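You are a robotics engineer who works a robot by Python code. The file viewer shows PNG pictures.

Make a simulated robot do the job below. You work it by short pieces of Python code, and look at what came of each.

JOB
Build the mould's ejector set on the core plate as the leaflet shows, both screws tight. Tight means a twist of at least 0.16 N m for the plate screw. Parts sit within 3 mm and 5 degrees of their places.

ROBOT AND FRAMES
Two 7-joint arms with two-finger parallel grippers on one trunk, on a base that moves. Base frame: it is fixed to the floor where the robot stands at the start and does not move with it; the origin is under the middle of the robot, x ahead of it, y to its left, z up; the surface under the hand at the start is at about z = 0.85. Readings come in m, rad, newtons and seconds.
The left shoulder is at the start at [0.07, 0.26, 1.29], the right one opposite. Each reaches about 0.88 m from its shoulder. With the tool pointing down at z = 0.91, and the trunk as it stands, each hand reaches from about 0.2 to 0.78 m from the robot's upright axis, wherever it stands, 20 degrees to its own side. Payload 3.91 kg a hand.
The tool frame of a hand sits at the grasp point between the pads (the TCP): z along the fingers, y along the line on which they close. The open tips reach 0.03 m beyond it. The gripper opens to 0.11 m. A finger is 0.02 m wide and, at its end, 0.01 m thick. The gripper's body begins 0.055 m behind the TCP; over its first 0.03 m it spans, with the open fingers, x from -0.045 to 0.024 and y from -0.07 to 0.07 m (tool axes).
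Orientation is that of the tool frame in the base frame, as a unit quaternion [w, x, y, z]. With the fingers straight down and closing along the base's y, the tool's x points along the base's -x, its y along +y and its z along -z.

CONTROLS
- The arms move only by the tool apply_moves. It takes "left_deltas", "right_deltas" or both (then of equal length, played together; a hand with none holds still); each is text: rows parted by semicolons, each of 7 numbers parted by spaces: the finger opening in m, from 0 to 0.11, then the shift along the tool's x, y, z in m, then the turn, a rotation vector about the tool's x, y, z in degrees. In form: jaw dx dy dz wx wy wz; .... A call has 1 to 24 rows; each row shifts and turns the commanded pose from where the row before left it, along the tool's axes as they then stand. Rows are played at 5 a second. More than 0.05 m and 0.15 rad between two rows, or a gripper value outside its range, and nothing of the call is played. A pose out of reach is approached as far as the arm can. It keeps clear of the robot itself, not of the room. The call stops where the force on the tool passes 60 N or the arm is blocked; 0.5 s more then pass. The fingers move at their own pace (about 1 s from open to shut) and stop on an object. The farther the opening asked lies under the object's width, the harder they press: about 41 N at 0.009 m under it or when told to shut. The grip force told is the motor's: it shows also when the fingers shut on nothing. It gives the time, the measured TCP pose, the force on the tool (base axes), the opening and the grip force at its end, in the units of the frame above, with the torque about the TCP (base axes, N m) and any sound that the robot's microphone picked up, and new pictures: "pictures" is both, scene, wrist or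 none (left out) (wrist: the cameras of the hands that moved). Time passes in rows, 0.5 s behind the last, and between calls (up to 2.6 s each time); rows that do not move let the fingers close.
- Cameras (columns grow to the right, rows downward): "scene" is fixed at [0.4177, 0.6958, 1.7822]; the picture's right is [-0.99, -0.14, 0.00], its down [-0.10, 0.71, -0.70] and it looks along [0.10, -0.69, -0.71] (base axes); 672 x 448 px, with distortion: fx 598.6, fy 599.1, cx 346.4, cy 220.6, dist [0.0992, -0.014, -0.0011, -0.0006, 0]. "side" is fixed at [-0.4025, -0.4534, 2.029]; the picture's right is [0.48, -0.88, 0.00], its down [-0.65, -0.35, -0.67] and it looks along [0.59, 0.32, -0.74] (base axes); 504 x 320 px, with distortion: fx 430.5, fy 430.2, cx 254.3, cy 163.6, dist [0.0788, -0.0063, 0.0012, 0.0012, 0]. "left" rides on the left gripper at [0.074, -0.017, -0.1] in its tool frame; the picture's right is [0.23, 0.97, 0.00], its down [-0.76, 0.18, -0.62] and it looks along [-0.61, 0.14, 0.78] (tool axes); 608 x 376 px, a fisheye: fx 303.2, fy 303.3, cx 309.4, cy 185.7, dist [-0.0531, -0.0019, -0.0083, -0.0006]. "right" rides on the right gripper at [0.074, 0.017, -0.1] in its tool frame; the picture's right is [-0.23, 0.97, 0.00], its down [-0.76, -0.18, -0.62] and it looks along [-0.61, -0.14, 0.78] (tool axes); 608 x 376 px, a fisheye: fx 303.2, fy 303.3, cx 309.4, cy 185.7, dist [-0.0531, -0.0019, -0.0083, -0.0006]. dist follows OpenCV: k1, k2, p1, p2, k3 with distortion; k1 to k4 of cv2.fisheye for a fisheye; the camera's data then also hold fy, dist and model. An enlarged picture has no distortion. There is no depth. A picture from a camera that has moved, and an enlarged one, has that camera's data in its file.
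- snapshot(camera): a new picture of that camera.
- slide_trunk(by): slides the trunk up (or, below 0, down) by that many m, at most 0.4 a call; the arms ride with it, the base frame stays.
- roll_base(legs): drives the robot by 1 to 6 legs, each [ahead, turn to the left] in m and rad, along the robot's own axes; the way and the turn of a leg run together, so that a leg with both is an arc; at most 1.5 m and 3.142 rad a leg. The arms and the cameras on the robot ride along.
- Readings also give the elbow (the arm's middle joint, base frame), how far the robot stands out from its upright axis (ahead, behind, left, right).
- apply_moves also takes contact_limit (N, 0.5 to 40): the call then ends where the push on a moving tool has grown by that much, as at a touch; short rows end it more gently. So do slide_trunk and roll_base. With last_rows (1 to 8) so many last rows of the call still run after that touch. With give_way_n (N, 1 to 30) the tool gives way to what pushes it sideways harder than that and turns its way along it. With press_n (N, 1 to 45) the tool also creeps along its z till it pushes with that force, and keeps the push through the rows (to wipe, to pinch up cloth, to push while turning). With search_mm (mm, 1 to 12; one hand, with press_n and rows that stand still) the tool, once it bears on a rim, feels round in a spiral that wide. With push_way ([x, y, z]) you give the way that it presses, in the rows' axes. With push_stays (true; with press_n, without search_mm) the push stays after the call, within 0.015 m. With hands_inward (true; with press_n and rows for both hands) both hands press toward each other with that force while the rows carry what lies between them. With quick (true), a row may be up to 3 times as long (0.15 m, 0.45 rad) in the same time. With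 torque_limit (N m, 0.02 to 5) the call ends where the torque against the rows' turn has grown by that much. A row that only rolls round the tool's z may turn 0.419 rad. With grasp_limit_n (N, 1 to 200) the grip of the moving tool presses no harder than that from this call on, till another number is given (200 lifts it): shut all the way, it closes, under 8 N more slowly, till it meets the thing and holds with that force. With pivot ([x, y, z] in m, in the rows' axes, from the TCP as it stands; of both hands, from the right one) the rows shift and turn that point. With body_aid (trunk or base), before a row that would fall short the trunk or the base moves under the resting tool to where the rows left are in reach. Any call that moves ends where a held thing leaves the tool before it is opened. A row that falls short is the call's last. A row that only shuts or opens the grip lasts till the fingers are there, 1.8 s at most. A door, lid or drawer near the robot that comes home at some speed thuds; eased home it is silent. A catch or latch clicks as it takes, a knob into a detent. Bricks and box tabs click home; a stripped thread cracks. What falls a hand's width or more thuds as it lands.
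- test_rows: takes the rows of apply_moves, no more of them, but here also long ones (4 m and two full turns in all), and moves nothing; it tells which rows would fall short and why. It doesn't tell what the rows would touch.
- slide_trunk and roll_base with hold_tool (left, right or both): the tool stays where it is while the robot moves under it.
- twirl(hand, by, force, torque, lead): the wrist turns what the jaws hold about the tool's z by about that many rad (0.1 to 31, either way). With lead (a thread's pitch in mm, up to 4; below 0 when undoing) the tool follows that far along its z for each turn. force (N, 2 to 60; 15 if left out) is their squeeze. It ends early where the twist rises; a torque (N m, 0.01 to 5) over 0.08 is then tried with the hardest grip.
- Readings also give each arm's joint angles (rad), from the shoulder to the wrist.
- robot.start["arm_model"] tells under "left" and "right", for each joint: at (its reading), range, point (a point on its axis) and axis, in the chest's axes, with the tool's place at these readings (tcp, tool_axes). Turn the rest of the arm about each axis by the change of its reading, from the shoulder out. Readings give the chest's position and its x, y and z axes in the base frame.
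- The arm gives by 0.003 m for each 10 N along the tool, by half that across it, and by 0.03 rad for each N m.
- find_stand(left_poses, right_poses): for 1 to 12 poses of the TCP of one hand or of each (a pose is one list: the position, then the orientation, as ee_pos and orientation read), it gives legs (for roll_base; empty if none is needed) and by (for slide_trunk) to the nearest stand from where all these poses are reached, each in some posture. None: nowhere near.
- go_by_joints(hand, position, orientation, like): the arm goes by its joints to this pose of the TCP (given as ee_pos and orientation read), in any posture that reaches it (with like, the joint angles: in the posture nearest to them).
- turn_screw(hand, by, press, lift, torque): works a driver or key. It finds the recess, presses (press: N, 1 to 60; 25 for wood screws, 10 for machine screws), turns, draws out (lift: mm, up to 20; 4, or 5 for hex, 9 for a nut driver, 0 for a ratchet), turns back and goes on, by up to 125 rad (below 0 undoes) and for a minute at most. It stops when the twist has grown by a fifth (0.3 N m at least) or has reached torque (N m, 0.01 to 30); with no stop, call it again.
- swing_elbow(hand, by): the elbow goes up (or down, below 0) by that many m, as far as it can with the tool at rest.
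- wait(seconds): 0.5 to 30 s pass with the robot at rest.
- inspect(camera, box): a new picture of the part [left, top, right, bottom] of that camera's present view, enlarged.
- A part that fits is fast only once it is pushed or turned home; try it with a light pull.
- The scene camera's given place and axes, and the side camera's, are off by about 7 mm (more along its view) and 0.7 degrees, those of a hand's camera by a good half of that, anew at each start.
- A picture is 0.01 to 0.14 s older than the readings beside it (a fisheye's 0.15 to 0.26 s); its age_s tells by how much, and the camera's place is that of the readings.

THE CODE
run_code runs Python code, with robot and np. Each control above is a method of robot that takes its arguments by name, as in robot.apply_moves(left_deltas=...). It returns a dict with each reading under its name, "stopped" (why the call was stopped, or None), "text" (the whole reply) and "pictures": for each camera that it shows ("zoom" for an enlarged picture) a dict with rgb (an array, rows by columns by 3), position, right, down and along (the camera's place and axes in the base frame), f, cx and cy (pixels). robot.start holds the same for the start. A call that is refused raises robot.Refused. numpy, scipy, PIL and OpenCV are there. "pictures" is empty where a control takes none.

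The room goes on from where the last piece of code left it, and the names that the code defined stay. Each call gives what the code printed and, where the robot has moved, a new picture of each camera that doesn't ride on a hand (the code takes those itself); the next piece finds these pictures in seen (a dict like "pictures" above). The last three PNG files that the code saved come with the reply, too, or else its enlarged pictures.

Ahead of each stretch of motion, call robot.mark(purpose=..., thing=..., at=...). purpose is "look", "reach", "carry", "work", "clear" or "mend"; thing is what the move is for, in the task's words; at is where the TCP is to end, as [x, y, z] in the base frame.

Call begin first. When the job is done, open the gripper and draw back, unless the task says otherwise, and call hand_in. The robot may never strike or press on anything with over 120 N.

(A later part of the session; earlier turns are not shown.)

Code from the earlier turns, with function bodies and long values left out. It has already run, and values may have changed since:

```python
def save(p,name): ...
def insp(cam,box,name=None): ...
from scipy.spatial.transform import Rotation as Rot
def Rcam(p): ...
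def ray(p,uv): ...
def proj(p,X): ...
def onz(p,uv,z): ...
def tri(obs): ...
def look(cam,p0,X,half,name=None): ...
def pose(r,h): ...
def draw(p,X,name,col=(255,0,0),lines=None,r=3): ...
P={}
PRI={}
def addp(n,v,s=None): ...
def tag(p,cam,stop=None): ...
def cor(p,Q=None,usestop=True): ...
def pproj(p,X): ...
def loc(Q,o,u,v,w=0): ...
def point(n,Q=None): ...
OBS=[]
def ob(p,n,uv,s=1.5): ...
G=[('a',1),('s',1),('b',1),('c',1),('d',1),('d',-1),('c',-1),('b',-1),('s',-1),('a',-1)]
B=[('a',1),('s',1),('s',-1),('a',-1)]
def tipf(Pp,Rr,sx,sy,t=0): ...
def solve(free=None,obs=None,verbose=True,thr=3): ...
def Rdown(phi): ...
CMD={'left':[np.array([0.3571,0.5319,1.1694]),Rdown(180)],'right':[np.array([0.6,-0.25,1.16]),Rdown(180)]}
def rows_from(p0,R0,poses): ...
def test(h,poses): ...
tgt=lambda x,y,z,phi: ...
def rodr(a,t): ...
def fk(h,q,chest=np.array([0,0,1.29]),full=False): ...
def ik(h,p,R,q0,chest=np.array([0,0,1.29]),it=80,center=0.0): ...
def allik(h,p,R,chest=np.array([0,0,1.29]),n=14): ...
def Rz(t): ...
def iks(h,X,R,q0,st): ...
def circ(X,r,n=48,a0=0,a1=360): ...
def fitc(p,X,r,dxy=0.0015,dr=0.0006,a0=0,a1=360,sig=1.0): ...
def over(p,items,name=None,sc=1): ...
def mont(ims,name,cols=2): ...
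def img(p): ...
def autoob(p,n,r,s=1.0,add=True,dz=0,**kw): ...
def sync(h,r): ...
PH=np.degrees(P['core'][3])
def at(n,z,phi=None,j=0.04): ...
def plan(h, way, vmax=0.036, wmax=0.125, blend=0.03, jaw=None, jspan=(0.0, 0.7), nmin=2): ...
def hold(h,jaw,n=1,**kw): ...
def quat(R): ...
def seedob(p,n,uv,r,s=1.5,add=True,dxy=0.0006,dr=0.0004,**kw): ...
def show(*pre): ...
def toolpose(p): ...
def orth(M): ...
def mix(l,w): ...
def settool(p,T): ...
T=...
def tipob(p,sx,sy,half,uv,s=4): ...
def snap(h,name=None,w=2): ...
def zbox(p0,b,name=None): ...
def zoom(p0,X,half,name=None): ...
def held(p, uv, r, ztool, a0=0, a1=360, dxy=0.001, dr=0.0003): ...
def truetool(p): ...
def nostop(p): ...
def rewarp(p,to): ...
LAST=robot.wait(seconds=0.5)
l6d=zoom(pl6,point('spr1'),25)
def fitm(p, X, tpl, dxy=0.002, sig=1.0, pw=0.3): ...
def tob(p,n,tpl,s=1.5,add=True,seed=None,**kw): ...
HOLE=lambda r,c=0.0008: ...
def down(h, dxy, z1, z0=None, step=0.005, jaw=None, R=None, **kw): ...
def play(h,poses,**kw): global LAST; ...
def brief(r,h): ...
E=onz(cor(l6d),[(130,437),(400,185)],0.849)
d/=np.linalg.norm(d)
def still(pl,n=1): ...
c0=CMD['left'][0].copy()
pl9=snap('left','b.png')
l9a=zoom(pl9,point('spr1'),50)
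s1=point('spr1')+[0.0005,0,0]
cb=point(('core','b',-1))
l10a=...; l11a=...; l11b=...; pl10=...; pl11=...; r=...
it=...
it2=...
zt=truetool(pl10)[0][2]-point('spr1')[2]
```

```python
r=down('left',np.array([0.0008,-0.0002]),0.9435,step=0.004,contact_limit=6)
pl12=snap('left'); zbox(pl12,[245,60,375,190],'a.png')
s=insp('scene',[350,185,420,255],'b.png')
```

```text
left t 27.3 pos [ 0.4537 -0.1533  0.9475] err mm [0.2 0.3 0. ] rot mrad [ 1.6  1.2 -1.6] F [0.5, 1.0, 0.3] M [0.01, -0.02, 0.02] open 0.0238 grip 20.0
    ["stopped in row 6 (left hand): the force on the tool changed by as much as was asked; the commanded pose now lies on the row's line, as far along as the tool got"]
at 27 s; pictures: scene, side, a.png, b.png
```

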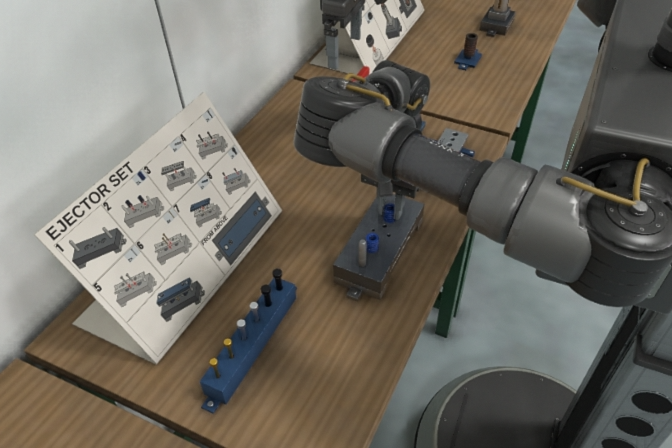

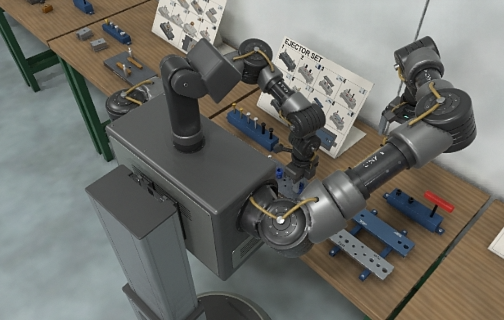

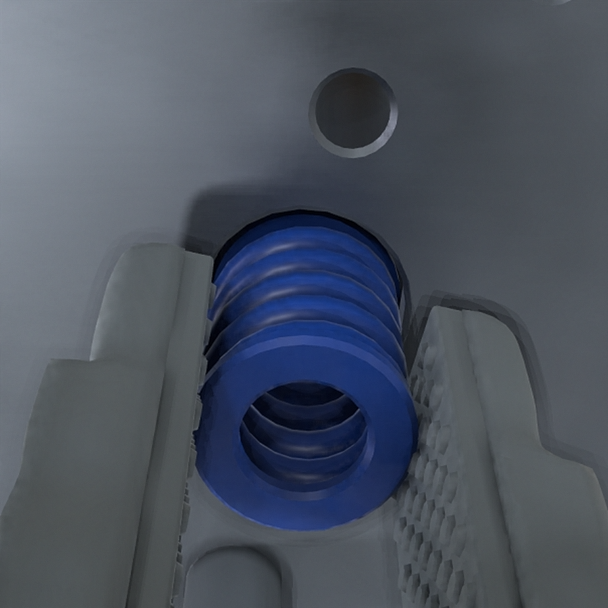

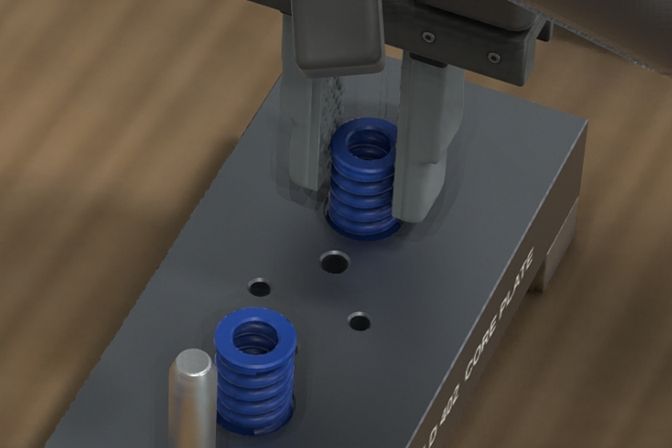

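```python
c0=CMD['left'][0].copy(); b1=point('blk1')
robot.mark(purpose='clear',thing='spring',at=[float(b1[0]),float(b1[1]),1.0])
r=hold('left',0.036,1)
r=play('left',still(plan('left',[(np.r_[c0[:2],1.025],None,0.035),(np.r_[b1[:2],1.025],None,0.02),(np.r_[b1[:2],1.0],Rdown(PH))],jaw=0.03,jspan=(0.5,0.9)),1))
pl13=snap('left','b.png')
sync('right',LAST); CMD['right']=list(mix([T['r1'],pose(LAST,'right')],[3,1])); print(CMD['right'])
g=P['grey']; PG=np.degrees(g[3])+180
def at(n,z,phi=None,j=0.04): return (np.r_[(point(n) if not isinstance(n,np.ndarray) else n)[:2],z],Rdown(PH if phi is None else phi),j)
print(test('right',[at(g,0.97,PG),at(g,0.89,PG),at(g,1.03,PG),at(P['core'],1.03,PG),at(P['core'],0.96,PG),at(P['core'],1.03,PG),at(P['blue'],1.0,PG),at(P['blue'],0.89,PG),at(P['blue'],1.03,PG),at('scr1',1.0,PG),at('scr1',0.93,PG),at('scr1',1.03,PG),at(('core','s',1),1.06,PG),at(('core','s',1),0.99,PG),at(('core','s',1),1.06,PG),at('keyhole',1.06,PG),at('keyhole',0.96,PG),at('keyhole',1.06,PG)]))
print(test('right',[at(g,0.97,PG-180),at(g,0.89,PG-180),at(g,1.03,PG-180),at(P['core'],1.03,PG-180),at(P['core'],0.96,PG-180)]))
```

```text
left t 27.8 pos [ 0.4539 -0.1535  0.9473] err mm [ 0.4  0.1 -0.2] rot mrad [ 0.   0.  -1.6] F [-0.3, -0.1, -1.0] M [-0.01, 0.02, 0.01] open 0.0359 grip 0.0
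left t 31.2 pos [0.6395 0.0435 0.9992] err mm [-2.   0.1 -0.8] rot mrad [0.4 2.8 5.7] F [0.5, -0.4, -0.3] M [0.04, 0.02, 0.01] open 0.0303 grip 0.0
[array([ 0.5788, -0.3959,  1.1597]), array([[-0.9694,  0.2454, -0.001 ],
       [ 0.2454,  0.9694, -0.0001],
       [ 0.0009, -0.0003, -1.    ]])]
every row is in reach
right hand would fall short: row 1, 2, 3, 4, 5 (row 1: joint 5, 7 at its end (1 is at the shoulder); short by 0.23 m and 1.257 rad; another posture of the arm reaches the last pose; with body_aid the robot looks for a place from which the rows are in reach)
at 31 s; pictures: scene, side, b.png
```

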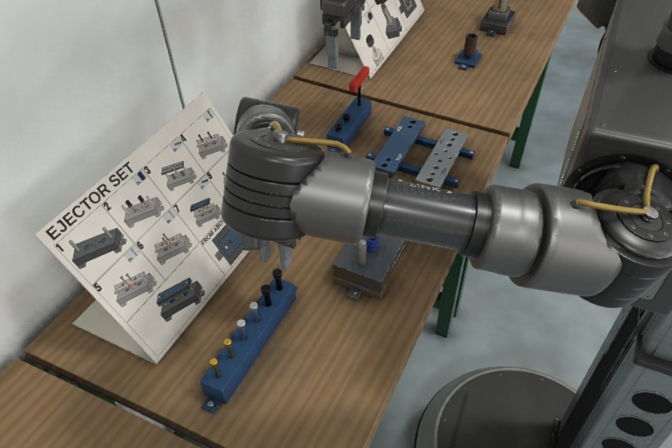

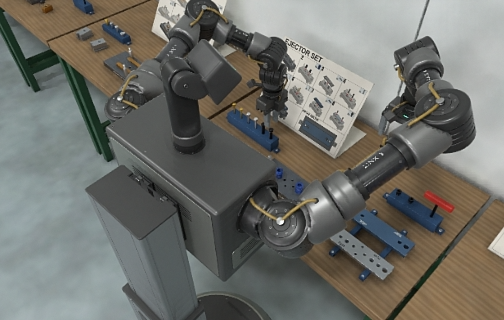

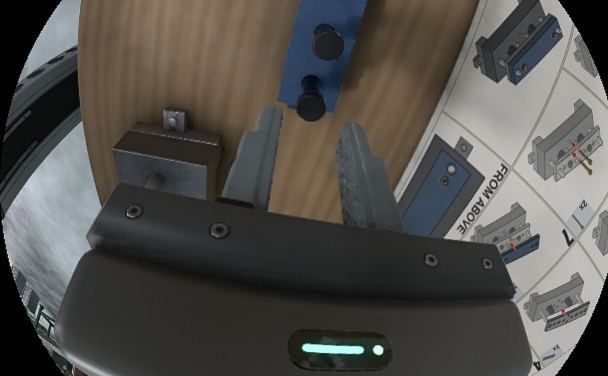

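```python
robot.mark(purpose='reach',thing='grey plate',at=[float(g[0]),float(g[1]),0.893])
r=play('right',still(plan('right',[(np.r_[g[:2],1.01],Rdown(PG),0.05),(np.r_[g[:2],0.955],Rdown(PG))],jaw=0.078),2))
pr2=snap('right','b.png')
r2a=zbox(pr2,[255,0,355,90]); r2b=zbox(pr2,[255,70,365,190]); r2c=zbox(pr2,[200,0,400,20]); r2d=zbox(pr2,[100,0,240,140])
GP=[(point(('grey',)+x),0) for x in G]; BP=[(point(('blue',)+x),0) for x in B]
mont([over(r2a,GP),over(r2b,GP),over(r2c,GP+BP),over(r2d,BP)],'a.png')
```

```text
right t 34.9 pos [ 0.3495 -0.3996  0.9546] err mm [-0.2 -1.  -0.4] rot mrad [1.6 1.2 3.2] F [0.3, -0.6, -0.7] M [-0.01, -0.02, -0.02] open 0.0781 grip 0.1
at 35 s; pictures: scene, side, b.png, a.png
```

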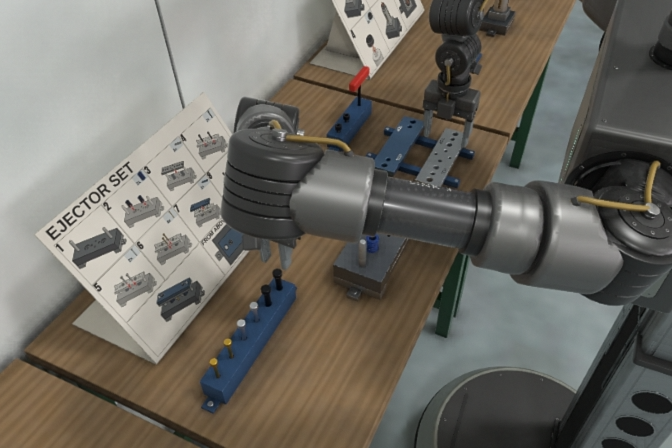

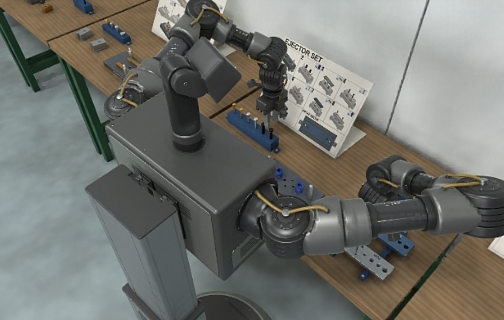

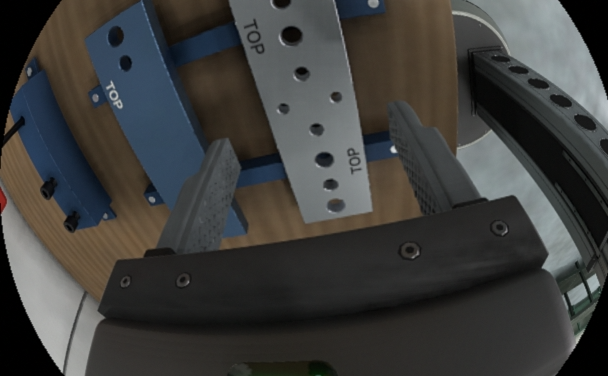

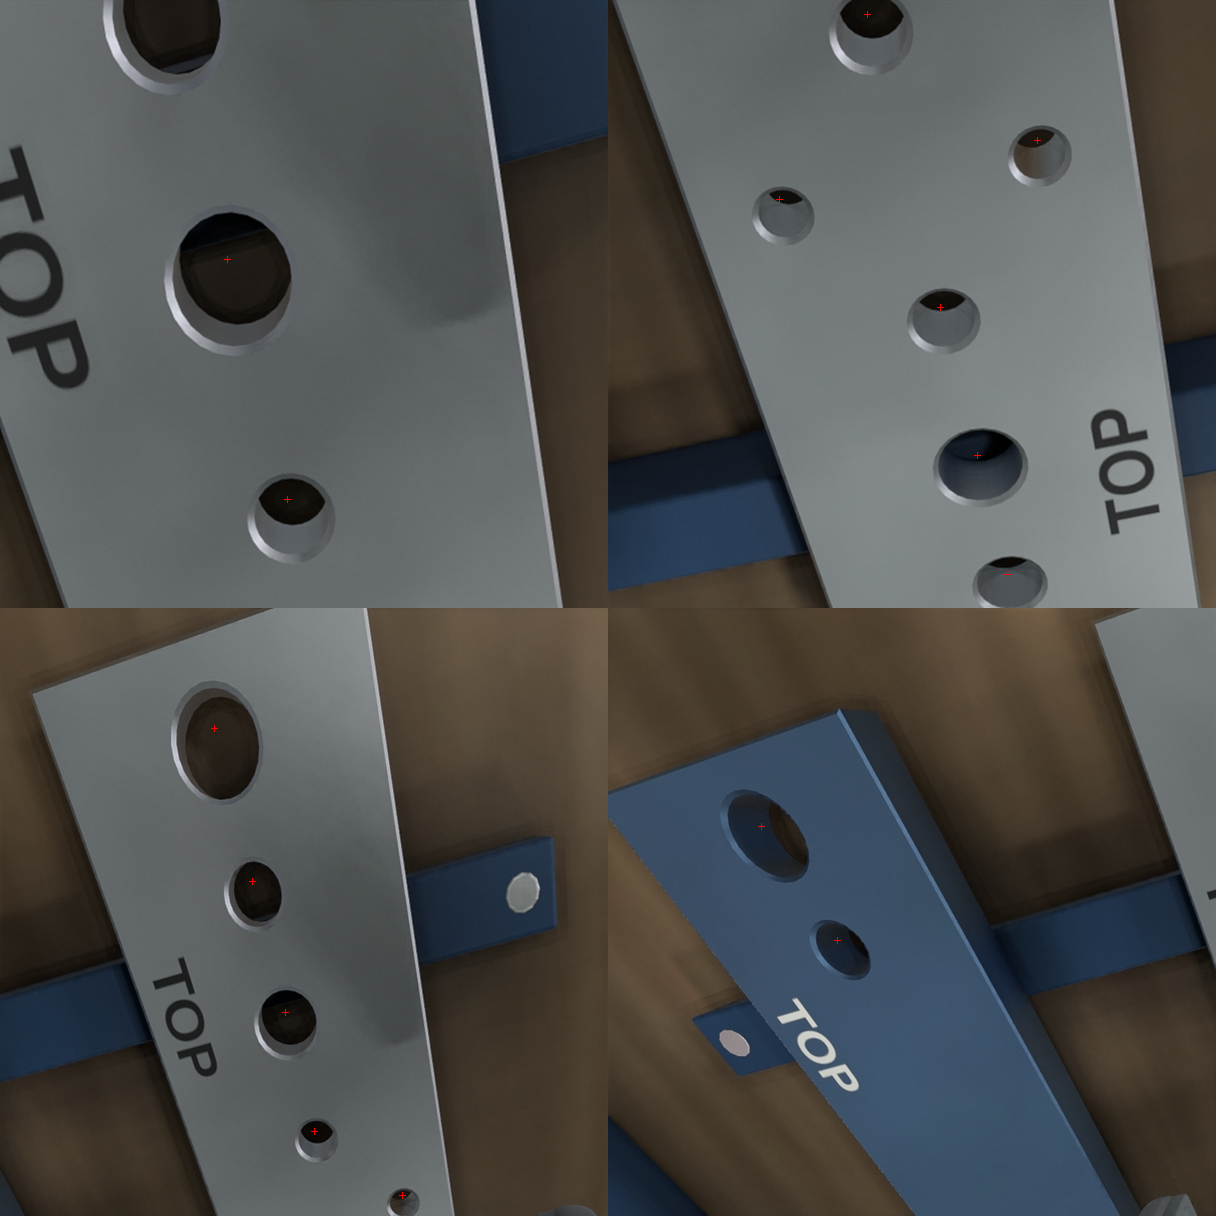

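```python
zg=P['grey'][2]
for p,uv,r_ in ((r2a,(229,280),0.007),(r2a,(291,518),0.005),(r2b,(175,215),0.004),(r2c,(216,135),0.008),(r2c,(253,286),0.005),(r2d,(157,228),0.008),(r2d,(232,341),0.006)):
    print(r_,round(fitc(p,onz(cor(p),uv,zg)[0],r_,0.0003,0.0004)[1]*1000,2))
RAD=dict(a=0.0072,s=0.0043,b=0.0062,c=0.0042,d=0.0032)
it={}
for p,l in ((r2a,[('b',-1),('c',-1)]),(r2b,[('d',1),('d',-1),('c',1),('b',1)]),(r2c,[('a',-1),('s',-1),('b',-1),('c',-1)])):
    it[id(p)]=sum([tob(p,('grey',)+x,HOLE(RAD[x[0]]),s=1.2,dxy=0.003) for x in l],[])
it[id(r2d)]=tob(r2d,('blue','a',-1),HOLE(0.0072),s=1.2,dxy=0.003)+tob(r2d,('blue','s',-1),HOLE(0.0053),s=1.2,dxy=0.003)
ob(r2d,'rail2',(734.5-608,1043-608),1.2)
r2e=zoom(pr2,point('scr2'),25); r2f=zoom(pr2,point(('grey','a',1)),25)
it[id(r2f)]=tob(r2f,('grey','a',1),HOLE(0.0072),s=2,dxy=0.003); it[id(r2e)]=[(point('scr2'),0.008),(point('scr1'),0.008)]
mont([over(p,it[id(p)]) for p in (r2a,r2b,r2c,r2d,r2e,r2f)],'a.png',3)
SD=solve(); show('cam_','core','grey','blue','pt_scr','st_r','Wp','Lp')
print(truetool(pr2)[0]-CMD['right'][0],Rot.from_matrix(truetool(pr2)[1]@CMD['right'][1].T).as_rotvec())
```

```text
0.007 6.67
0.005 4.8
0.004 4.07
0.008 7.53
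0.005 5.07
0.008 8.13
0.006 5.5
('grey', 'b', -1) d(mm) [0.88 1.96] sc 1.08
('grey', 'c', -1) d(mm) [0.85 1.99] sc 0.95
('grey', 'd', 1) d(mm) [0.81 1.97] sc 1.02
('grey', 'd', -1) d(mm) [0.9  2.04] sc 0.9
('grey', 'c', 1) d(mm) [0.82 2.07] sc 0.99
('grey', 'b', 1) d(mm) [0.84 2.16] sc 1.34
('grey', 'a', -1) d(mm) [0.91 1.85] sc 1.17
('grey', 's', -1) d(mm) [0.76 1.85] sc 1.19
('grey', 'b', -1) d(mm) [0.9  1.94] sc 1.17
('grey', 'c', -1) d(mm) [0.91 1.99] sc 1.09
('blue', 'a', -1) d(mm) [1.35 1.45] sc 1.01
('blue', 's', -1) d(mm) [1.41 1.47] sc 1.1
('grey', 'a', 1) d(mm) [0.8  2.28] sc 0.73
cost 56.74981170169235 n 202
cam_scene [-0.0001  0.0002 -0.0118 -0.0127 -0.0004  0.007 ] [0.0021 0.0024 0.0017 0.0019 0.0017 0.0014]
cam_side [-0.0016 -0.001   0.0117 -0.0026  0.0005  0.0083] [0.0036 0.004  0.0017 0.0027 0.0023 0.0013]
cam_left [-0.0005  0.0047 -0.0039 -0.0062 -0.0007 -0.0025] [0.0002 0.0007 0.0009 0.0015 0.0011 0.001 ]
cam_right [-0.0003  0.0012  0.0018 -0.0076  0.0008  0.0092] [0.0003 0.0007 0.0009 0.0018 0.0015 0.0012]
core [ 0.4666 -0.1104  0.9051  1.2656] [0.0002 0.0003 0.0011 0.0015]
grey [ 0.3499 -0.3977  0.878   1.2642] [0.0004 0.0004 0.0011 0.0014]
blue [ 0.4546 -0.4308  0.8798  1.2662] [0.0004 0.0004 0.0012 0.0017]
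Lp [0.1036] [0.0004]
Wp [0.0286] [0.0002]
st_r0 [-0.0001  0.0005 -0.0007  0.0003 -0.0002  0.0003] [0.0004 0.0004 0.0005 0.0011 0.0009 0.0009]
pt_scr1 [ 0.6032 -0.4409  0.908 ] [0.0007 0.0008 0.0016]
pt_scr2 [ 0.5901 -0.4843  0.9078] [0.0006 0.0007 0.0016]
st_r1 [ 0.0003  0.0004  0.0006 -0.0014  0.0002 -0.0001] [0.0004 0.0004 0.0005 0.0012 0.001  0.0009]
st_r15 [-0.0001 -0.0007 -0.0003  0.0005  0.      0.0003] [0.0004 0.0005 0.0004 0.0012 0.0011 0.0011]
[-0.0006 -0.001  -0.0004] [0.0002 0.0011 0.0005]
at 35 s; pictures: a.png
```

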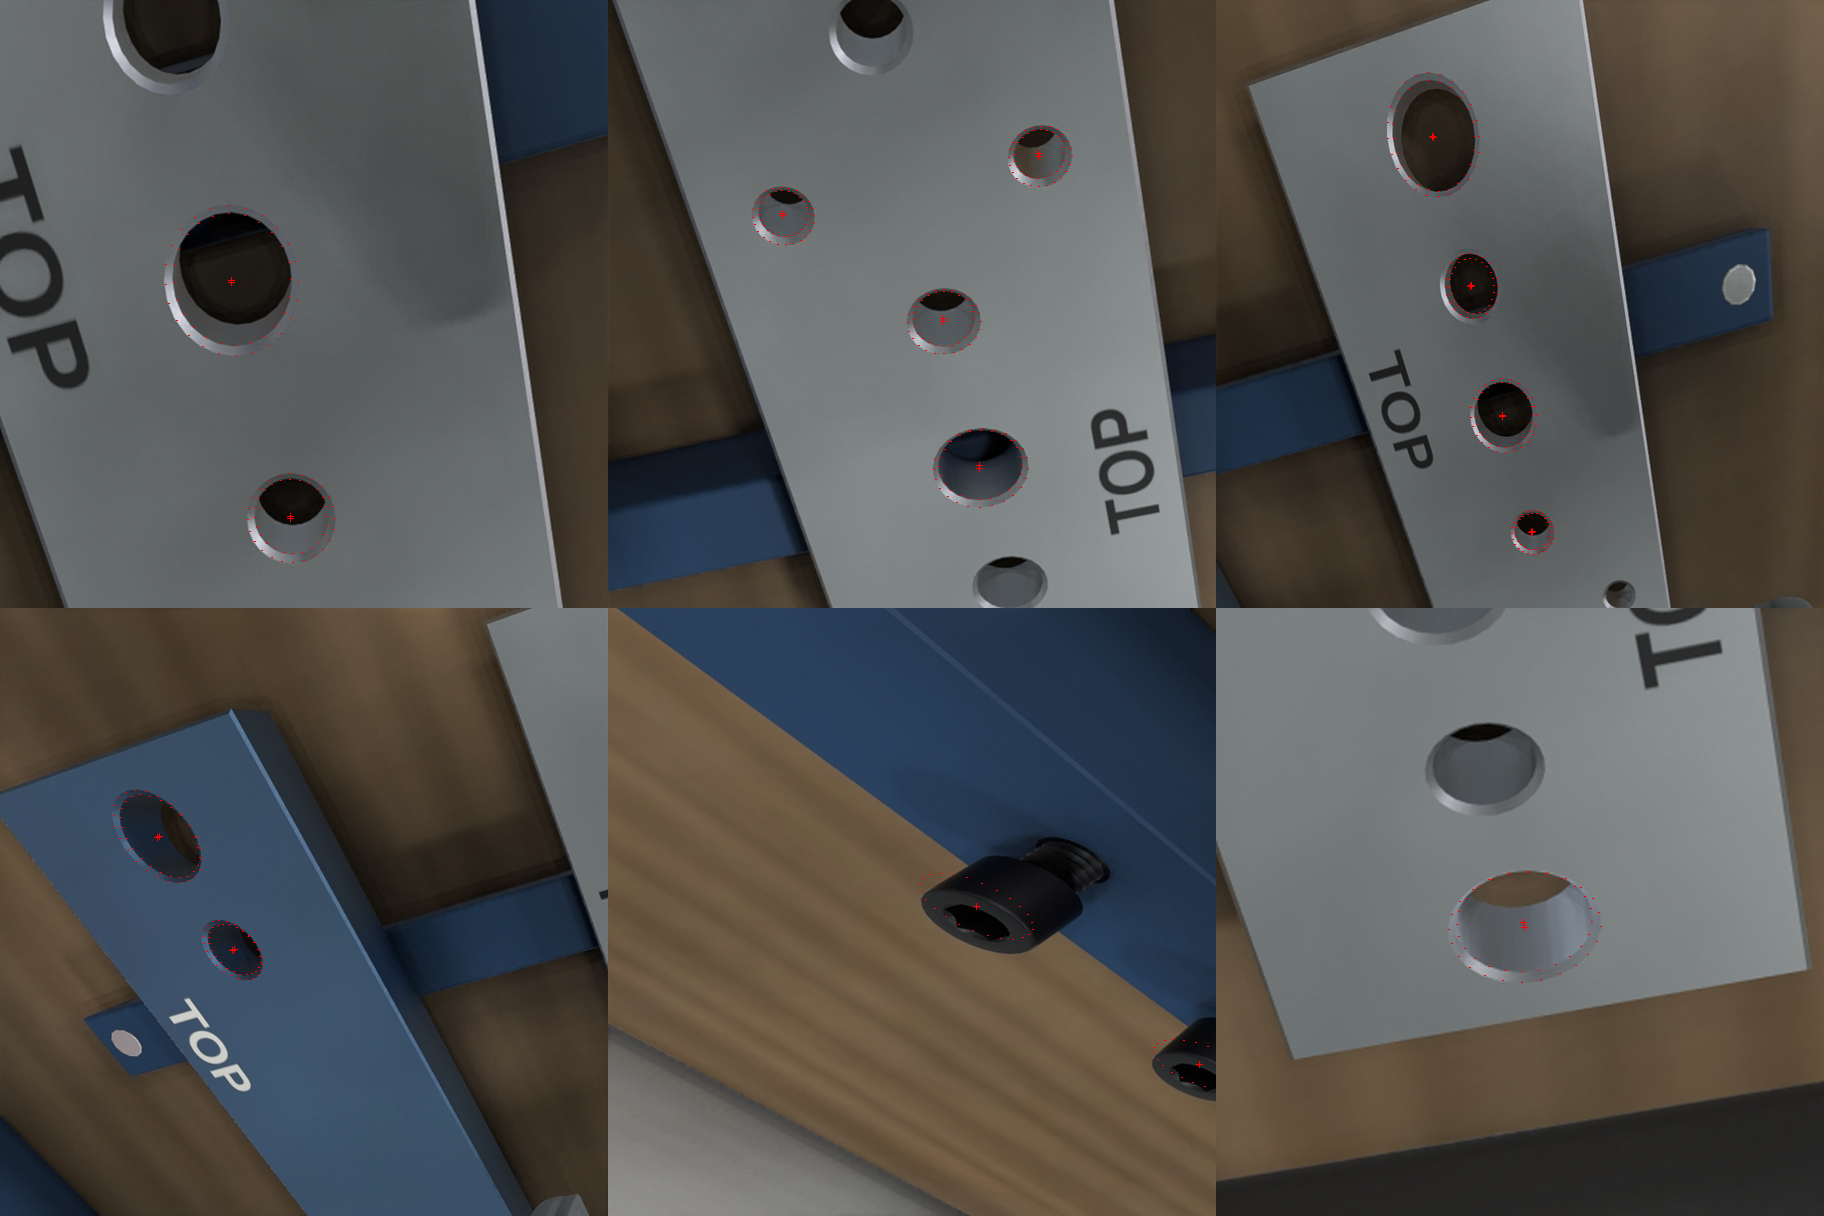

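```python
seedob(r2e,'scr2',(368,921-608),0.0078,s=2)
CMD['right'][0]+=np.array([-0.0004,-0.0008,-0.0003])
g=P['grey']; PG=np.degrees(g[3])+180
r=play('right',plan('right',[(np.r_[g[:2],0.8935],Rdown(PG))],vmax=0.025,jaw=0.072))
r=hold('right',0.0,1)
pr3=snap('right','b.png'); r3a=zbox(pr3,[200,0,400,20]); r3b=zbox(pr3,[235,30,345,140]); r3c=zbox(pr3,[245,110,375,240])
its=[]
for p,l in ((r3a,[('a',-1),('s',-1),('b',-1)]),(r3b,[('b',-1),('c',-1)]),(r3c,[('d',1),('d',-1),('c',1),('b',1)])):
    its.append(over(p,sum([tob(p,('grey',)+x,HOLE(RAD[x[0]]),s=1.2,dxy=0.002,add=False) for x in l],[])))
mont(its,'a.png',3)
```

```text
scr2 d(mm) [1.81 0.05] r 8.2 uv [370.5 313.6]
right t 36.6 pos [ 0.3507 -0.3991  0.8931] err mm [ 0.8 -1.4 -0.4] rot mrad [ 2.8 -0.4  0. ] F [-0.3, -0.3, 0.9] M [-0.02, -0.01, 0.02] open 0.072 grip 0.0
right t 37.6 pos [ 0.3505 -0.3992  0.8931] err mm [ 0.6 -1.5 -0.4] rot mrad [ 1.2 -1.6  0. ] F [-1.9, 0.0, -0.2] M [0.23, -0.26, 0.05] open 0.0578 grip 41.2
('grey', 'a', -1) d(mm) [-0.37 -1.07] sc 0.8
('grey', 's', -1) d(mm) [-0.54 -1.22] sc 0.91
('grey', 'b', -1) d(mm) [-0.48 -1.43] sc 1.17
('grey', 'b', -1) d(mm) [-0.49 -1.41] sc 1.14
('grey', 'c', -1) d(mm) [-0.57 -1.65] sc 0.88
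('grey', 'd', 1) d(mm) [-0.46 -1.92] sc 0.97
('grey', 'd', -1) d(mm) [-0.81 -1.83] sc 0.7
('grey', 'c', 1) d(mm) [-0.71 -2.09] sc 0.97
('grey', 'b', 1) d(mm) [-0.78 -2.29] sc 1.18
at 38 s; pictures: scene, side, b.png, a.png
```

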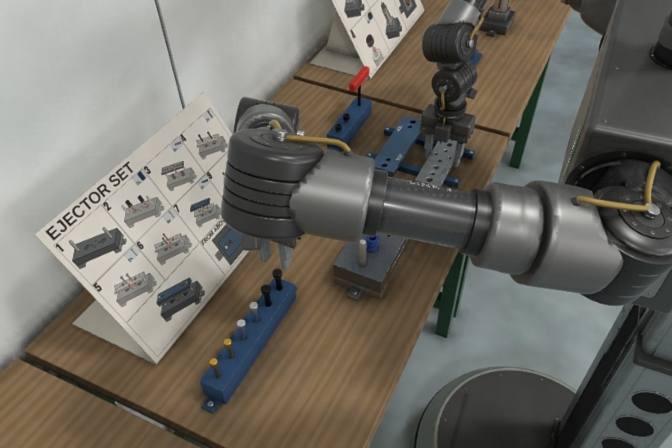

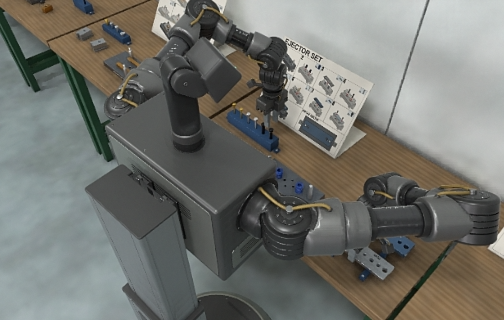

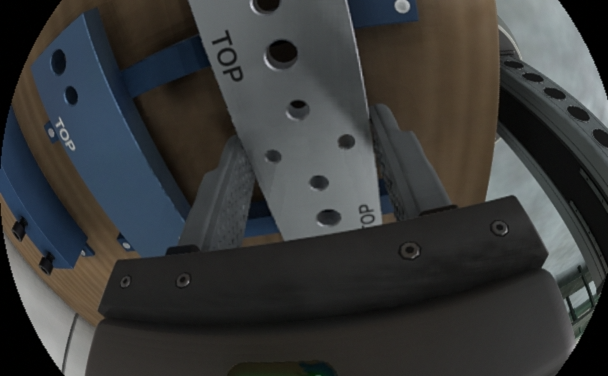

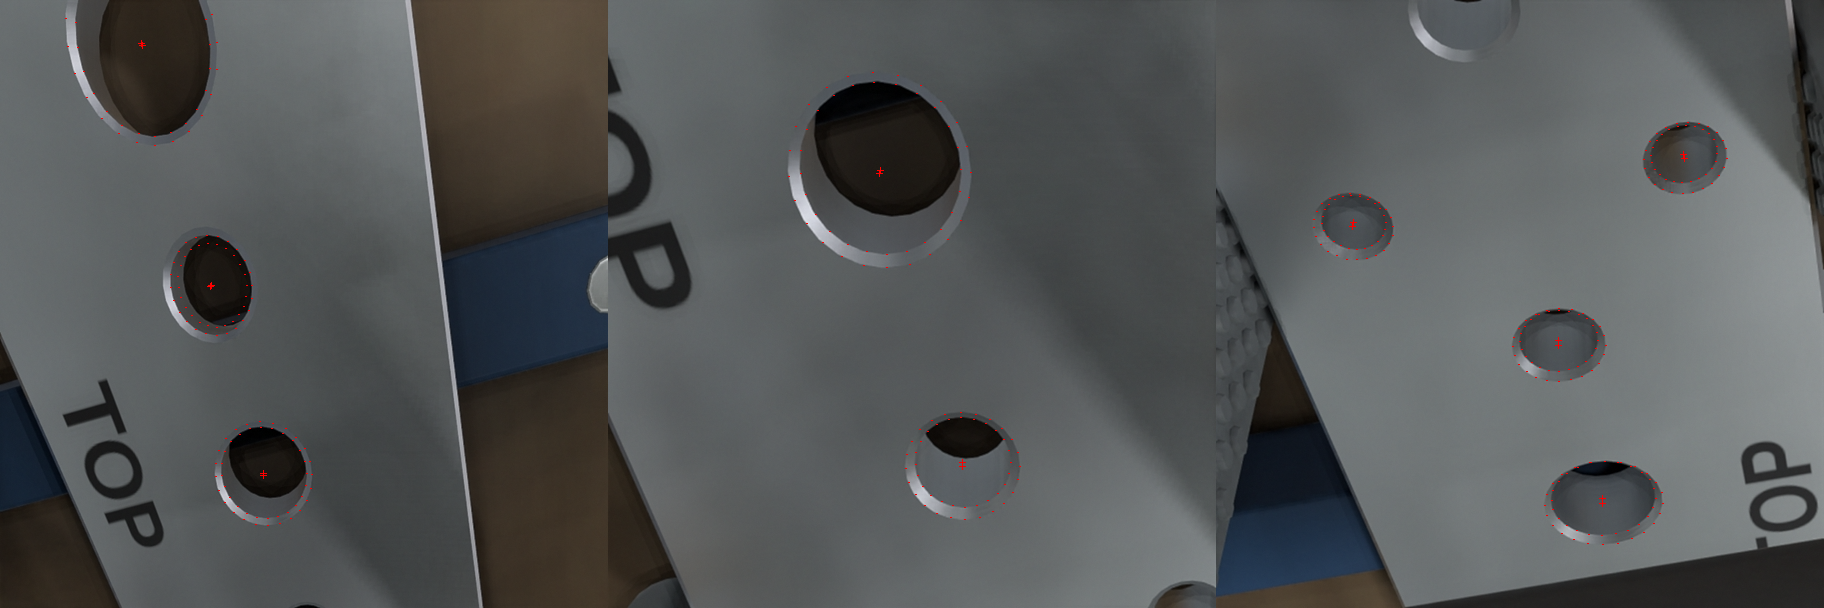

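```python
for p,l in ((r3a,[('a',-1),('b',-1)]),(r3b,[('b',-1),('c',-1)]),(r3c,[('d',1),('d',-1),('c',1),('b',1)])):
    for x in l: tob(p,('grey',)+x,HOLE(RAD[x[0]]),s=1.5,dxy=0.0025)
PRI['st_'+pr3['stop']]=(np.zeros(6),np.array([0.0007]*3+[0.003]*3))
SD=solve(); show('cam_r','core','grey','st_r')
Tt=truetool(pr3); gt=Tt[1].T@(P['grey'][:3]-Tt[0]); print('plate top centre in tool',gt, Tt[0]-CMD['right'][0])
co=P['core']; PC=np.degrees(co[3])+180; c0=CMD['right'][0].copy()
xy=co[:2]-(Rdown(PC)@gt)[:2]
robot.mark(purpose='carry',thing='grey plate',at=[float(xy[0]),float(xy[1]),0.962])
r=play('right',still(plan('right',[(np.r_[c0[:2],0.97],None,0.05),(np.r_[c0[:2]+0.25*(xy-c0[:2]),1.025],None,0.04),(np.r_[xy,1.025],None,0.02),(np.r_[xy,1.006],Rdown(PC))],vmax=0.032),2))
pr4=snap('right','b.png'); r4a=zbox(pr4,[180,0,400,20]); r4b=zbox(pr4,[235,30,345,140]); r4c=zbox(pr4,[245,110,375,240])
mont([img(r4a),img(r4b),img(r4c)],'a.png',3)
```

```text
('grey', 'a', -1) d(mm) [-0.37 -1.07] sc 0.8
('grey', 'b', -1) d(mm) [-0.48 -1.42] sc 1.17
('grey', 'b', -1) d(mm) [-0.5  -1.42] sc 1.14
('grey', 'c', -1) d(mm) [-0.57 -1.66] sc 0.88
('grey', 'd', 1) d(mm) [-0.47 -1.91] sc 0.97
('grey', 'd', -1) d(mm) [-0.83 -1.83] sc 0.7
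('grey', 'c', 1) d(mm) [-0.71 -2.09] sc 0.97
('grey', 'b', 1) d(mm) [-0.78 -2.3 ] sc 1.18
cost 58.666687005664414 n 211
cam_right [-0.0003  0.0013  0.002  -0.0075  0.0012  0.0091] [0.0003 0.0007 0.0009 0.0017 0.0014 0.0011]
core [ 0.4666 -0.1104  0.9049  1.2656] [0.0002 0.0003 0.0011 0.0015]
grey [ 0.3499 -0.398   0.8775  1.2644] [0.0004 0.0004 0.0011 0.0014]
st_r0 [-0.0002  0.0005 -0.0007  0.0002 -0.0003  0.0003] [0.0004 0.0004 0.0005 0.0011 0.0009 0.0009]
st_r1 [ 0.0002  0.0004  0.0007 -0.0015  0.0001 -0.0002] [0.0004 0.0004 0.0005 0.0012 0.0009 0.0009]
st_r15 [-0.0002 -0.0011 -0.0002  0.0008  0.0001  0.0003] [0.0004 0.0005 0.0004 0.0012 0.001  0.001 ]
st_r16 [ 0.0002  0.0009 -0.0001 -0.0019  0.0004  0.0001] [0.0004 0.0005 0.0004 0.0025 0.0023 0.0021]
plate top centre in tool [ 0.0013 -0.0001  0.0164] [0.0002 0.0009 0.0005]
right t 41.9 pos [ 0.4676 -0.1097  1.0063] err mm [ 0.7 -0.5  0.3] rot mrad [ 0.4  2.8 -3. ] F [-0.3, -0.1, -11.7] M [0.03, 0.0, -0.04] open 0.0578 grip 41.3
at 42 s; pictures: scene, side, b.png, a.png
```

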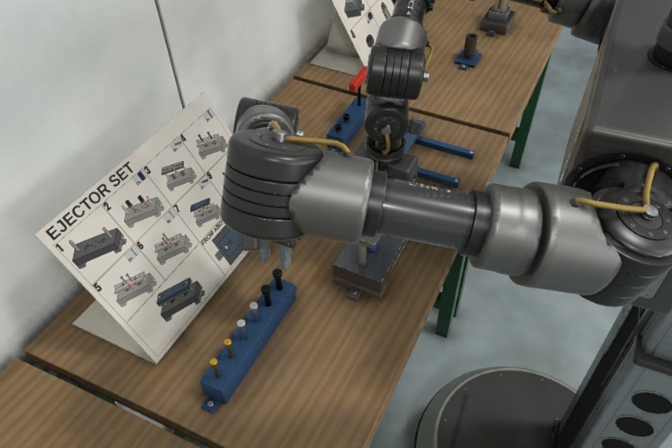

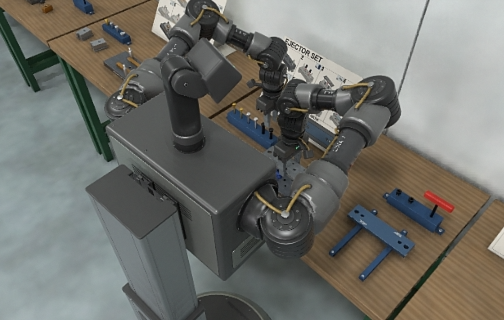

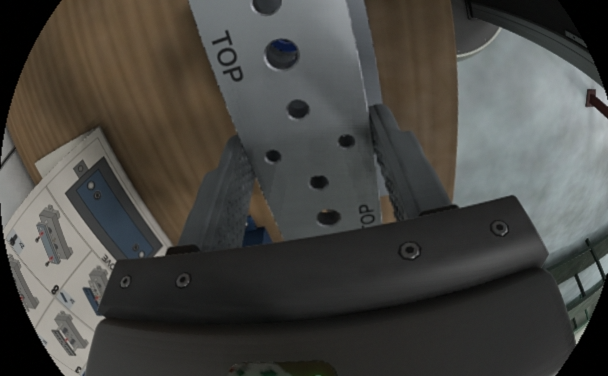

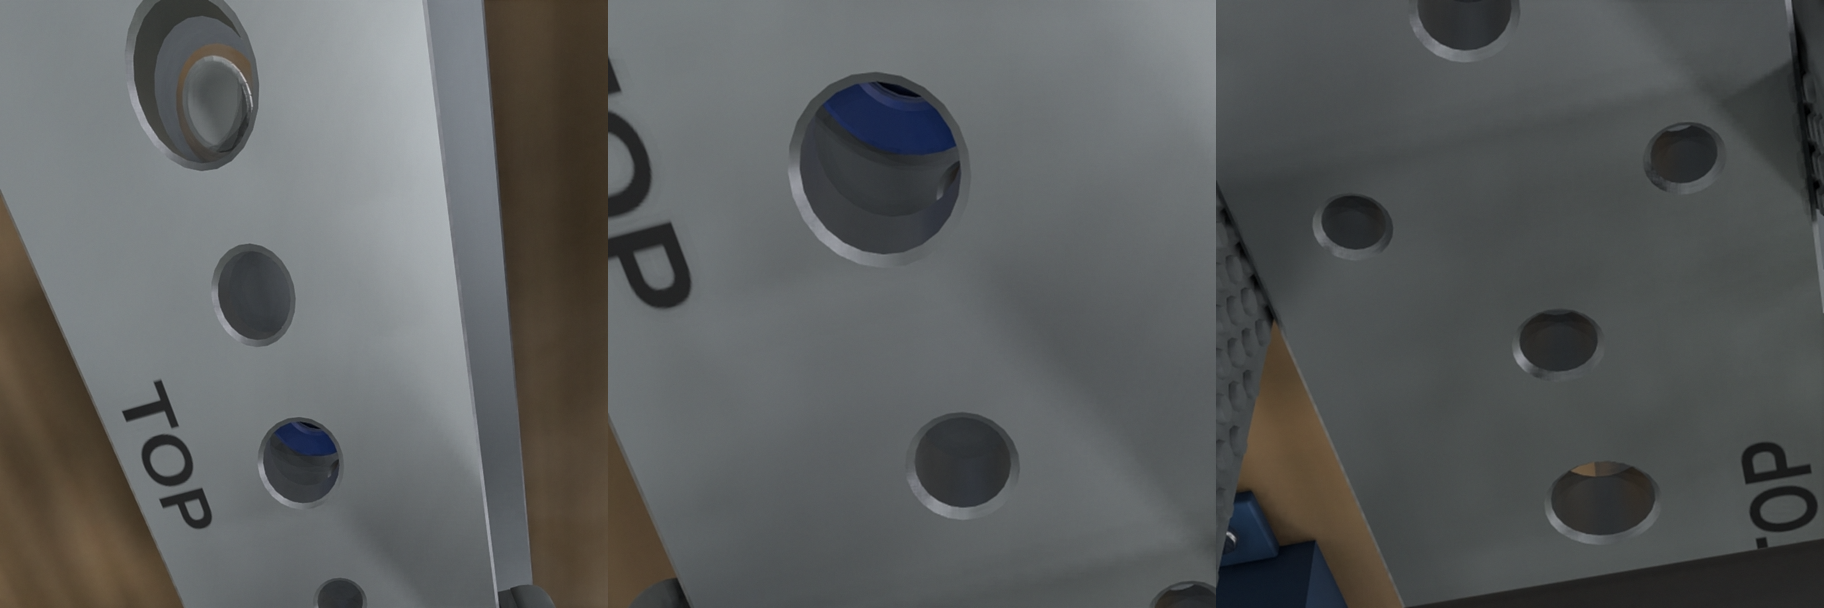

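```python
Tt=truetool(pr4)
addp('gh',np.r_[Tt[0]+Tt[1]@gt,co[3]],[.01,.01,.01,.1])
its=[]
for p,l in ((r4a,[('a',-1),('b',-1),('c',-1)]),(r4b,[('b',-1),('c',-1)]),(r4c,[('d',1),('d',-1),('c',1),('b',1)])):
    its.append(sum([tob(p,('gh',)+x,HOLE(RAD[x[0]]),s=1.2,dxy=0.0015) for x in l],[]))
GTOP=[(0,0.0043,0,360),(-0.0006,0.005,0,360)]
its[0]+=tob(r4a,('core','g',-1),GTOP,s=1.2,dxy=0.003)
ims=[over(p,i) for p,i in zip((r4a,r4b,r4c),its)]
SD=solve(['gh','st_'+pr4['stop']],[o for o in OBS if o[0].get('stop')==pr4['stop']]); show('gh','core','st_'+pr4['stop'])
for s in(1,-1): print(s,(point(('gh','a',s))-point(('core','g',s)))*1000)
print(onz(cor(r4a),[(484,20),(531,580)],P['core'][2]),[loc(P,'core',u,0.05) for u in(-0.1,0)])
e=onz(cor(r4a),[(484.5,20),(531,580)],P['core'][2]); print(np.arctan2(*(e[1]-e[0])[1::-1]))
S1=tag(robot.snapshot(camera='scene')['pictures']['scene'],'scene'); sA=zoom(S1,point(('core','g',1)),32)
pl13=snap('left'); lA=zbox(pl13,[100,110,220,220])
mont(ims+[over(sA,[(point(('gh','a',1)),0.008),(point(('core','g',1)),0.005)]),img(lA)],'a.png',3)
```

```text
('gh', 'a', -1) d(mm) [-0.06  0.03] sc 0.84
('gh', 'b', -1) d(mm) [-0.03  0.  ] sc 1.08
('gh', 'c', -1) d(mm) [-0.08 -0.13] sc 0.55
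('gh', 'b', -1) d(mm) [-0.04  0.04] sc 0.97
('gh', 'c', -1) d(mm) [-0.02  0.04] sc 0.86
('gh', 'd', 1) d(mm) [0.03 0.03] sc 0.78
('gh', 'd', -1) d(mm) [-0.04 -0.04] sc 0.9
('gh', 'c', 1) d(mm) [ 0.02 -0.06] sc 0.86
('gh', 'b', 1) d(mm) [ 0.04 -0.11] sc 0.9
('core', 'g', -1) d(mm) [ 0.28 -0.18] sc 0.66
cost 0.580760175400739 n 10
core [ 0.4666 -0.1104  0.9049  1.2656] None
st_r17 [ 0.0003 -0.      0.     -0.0002  0.0001  0.0001] [0.0002 0.0004 0.0004 0.0011 0.0012 0.0012]
gh [ 0.4666 -0.11    0.9896  1.2644] [0.0002 0.0002 0.0005 0.0017]
1 [ 0.0938  0.4359 20.3471]
-1 [-0.1084  0.4997 20.3471]
[[ 0.3899 -0.1891  0.9049]
 [ 0.4268 -0.0723  0.9049]] [array([ 0.3889, -0.1908,  0.9049]), array([ 0.4189, -0.0954,  0.9049])]
1.2637886680734618
at 42 s; pictures: none, as the robot has not moved
```

View /workdir/runs/start0/a.png

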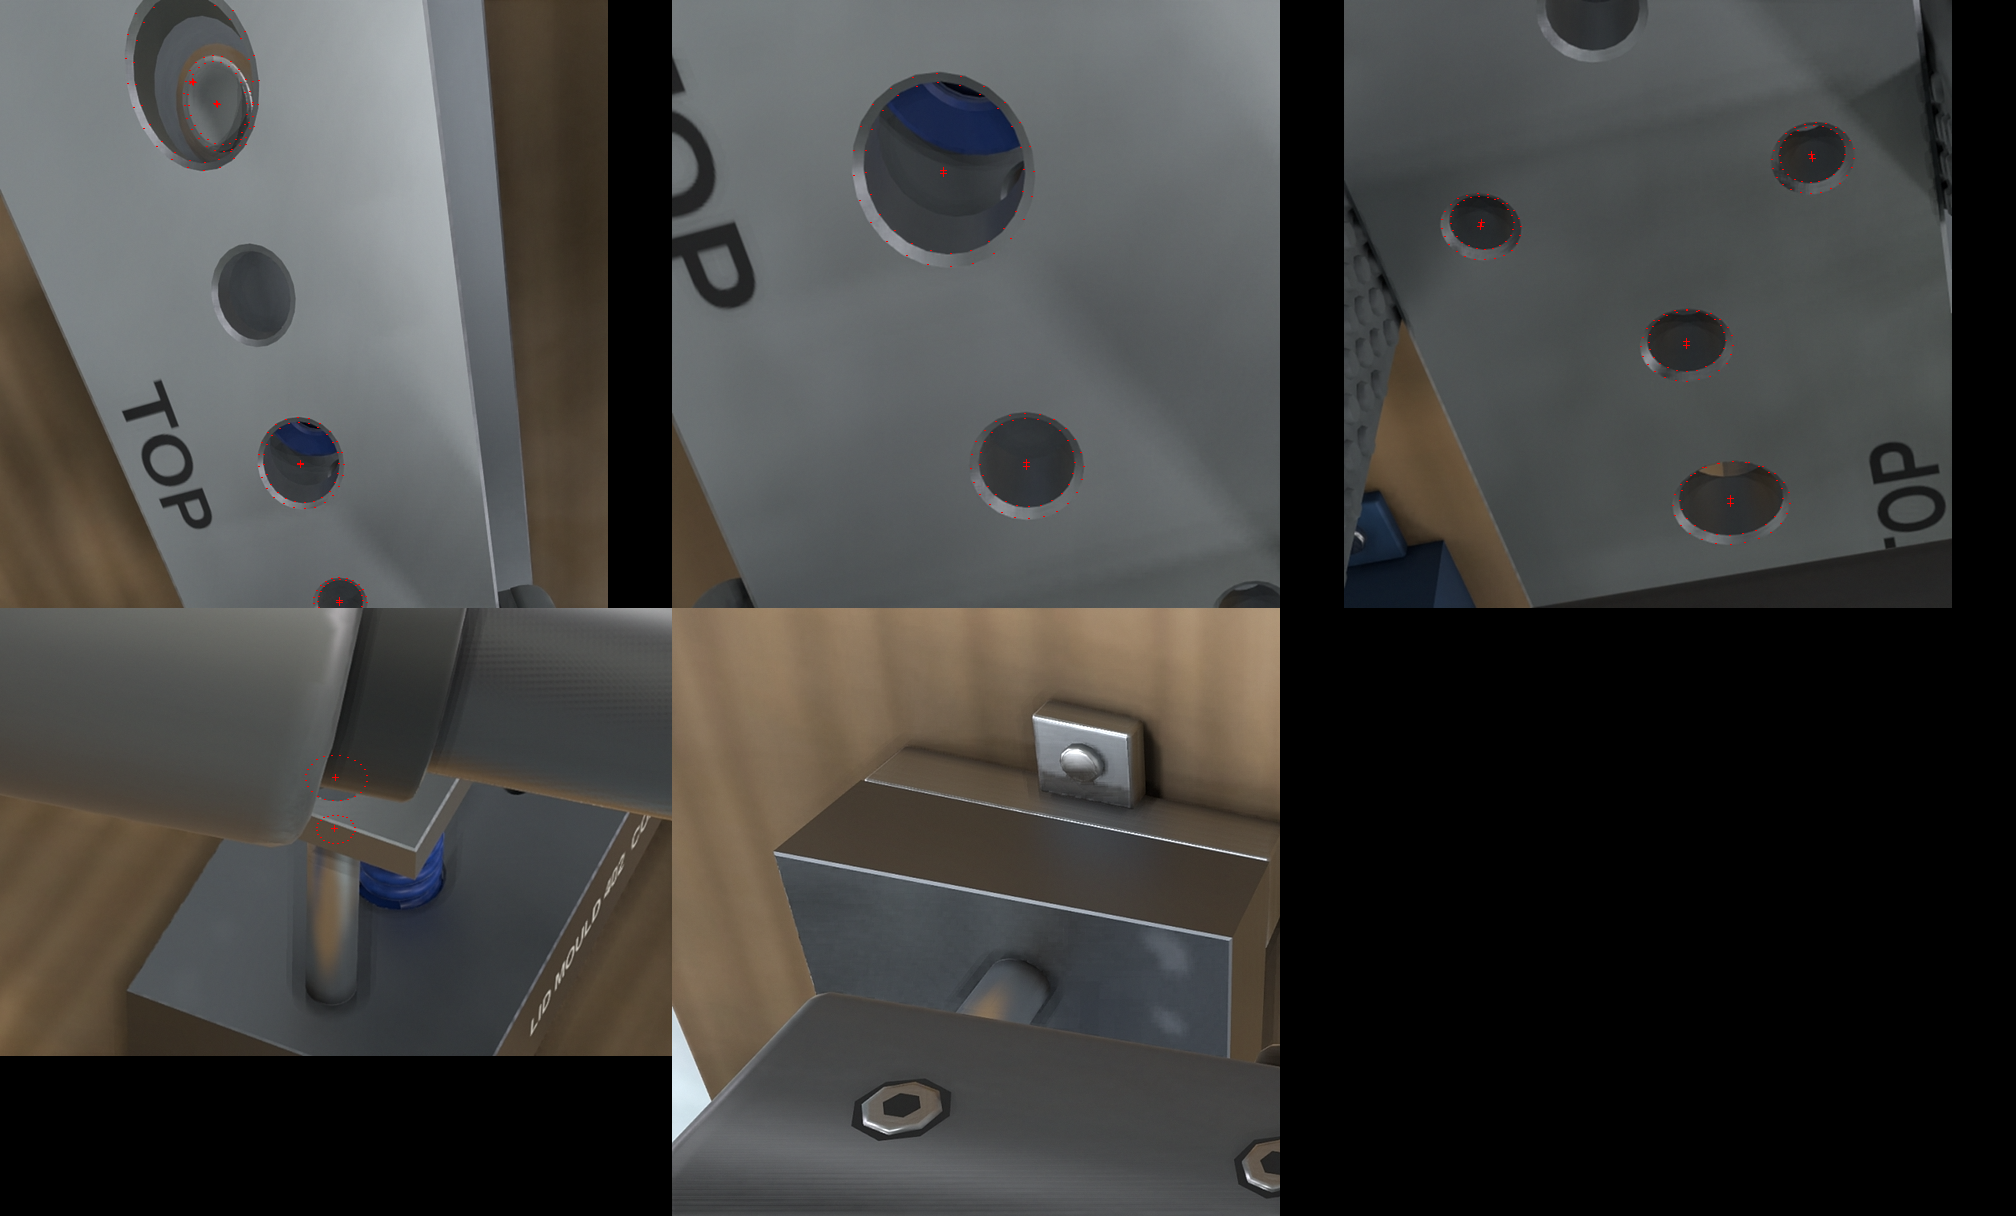

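```python
OBS[:]=[o for o in OBS if not(isinstance(o[1],tuple) and o[1][0]=='gh')]
r=down('right',np.array([0.0,-0.0004]),0.955,step=0.005,contact_limit=10)
pr5=snap('right'); r5a=zbox(pr5,[180,0,400,20]); r5b=zbox(pr5,[235,30,345,140])
sA=zoom(S1,point(('core','g',1))-[0,0,0.03],32); D1=tag(robot.snapshot(camera='side')['pictures']['side'],'side'); dA=zoom(D1,P['core'][:3]+[0,0,0.03],30)
mont([img(r5a),img(r5b),img(sA),img(dA)],'a.png',2)
```

```text
right t 44.7 pos [ 0.4687 -0.1096  0.9644] err mm [1.8 0.  0. ] rot mrad [ 0.   0.  -1.4] F [-1.2, -0.3, -8.4] M [0.03, 0.03, 0.0] open 0.0578 grip 41.2
    ["stopped in row 11 (right hand): the force on the tool changed by as much as was asked; the commanded pose now lies on the row's line, as far along as the tool got"]
at 45 s; pictures: scene, side, a.png
```

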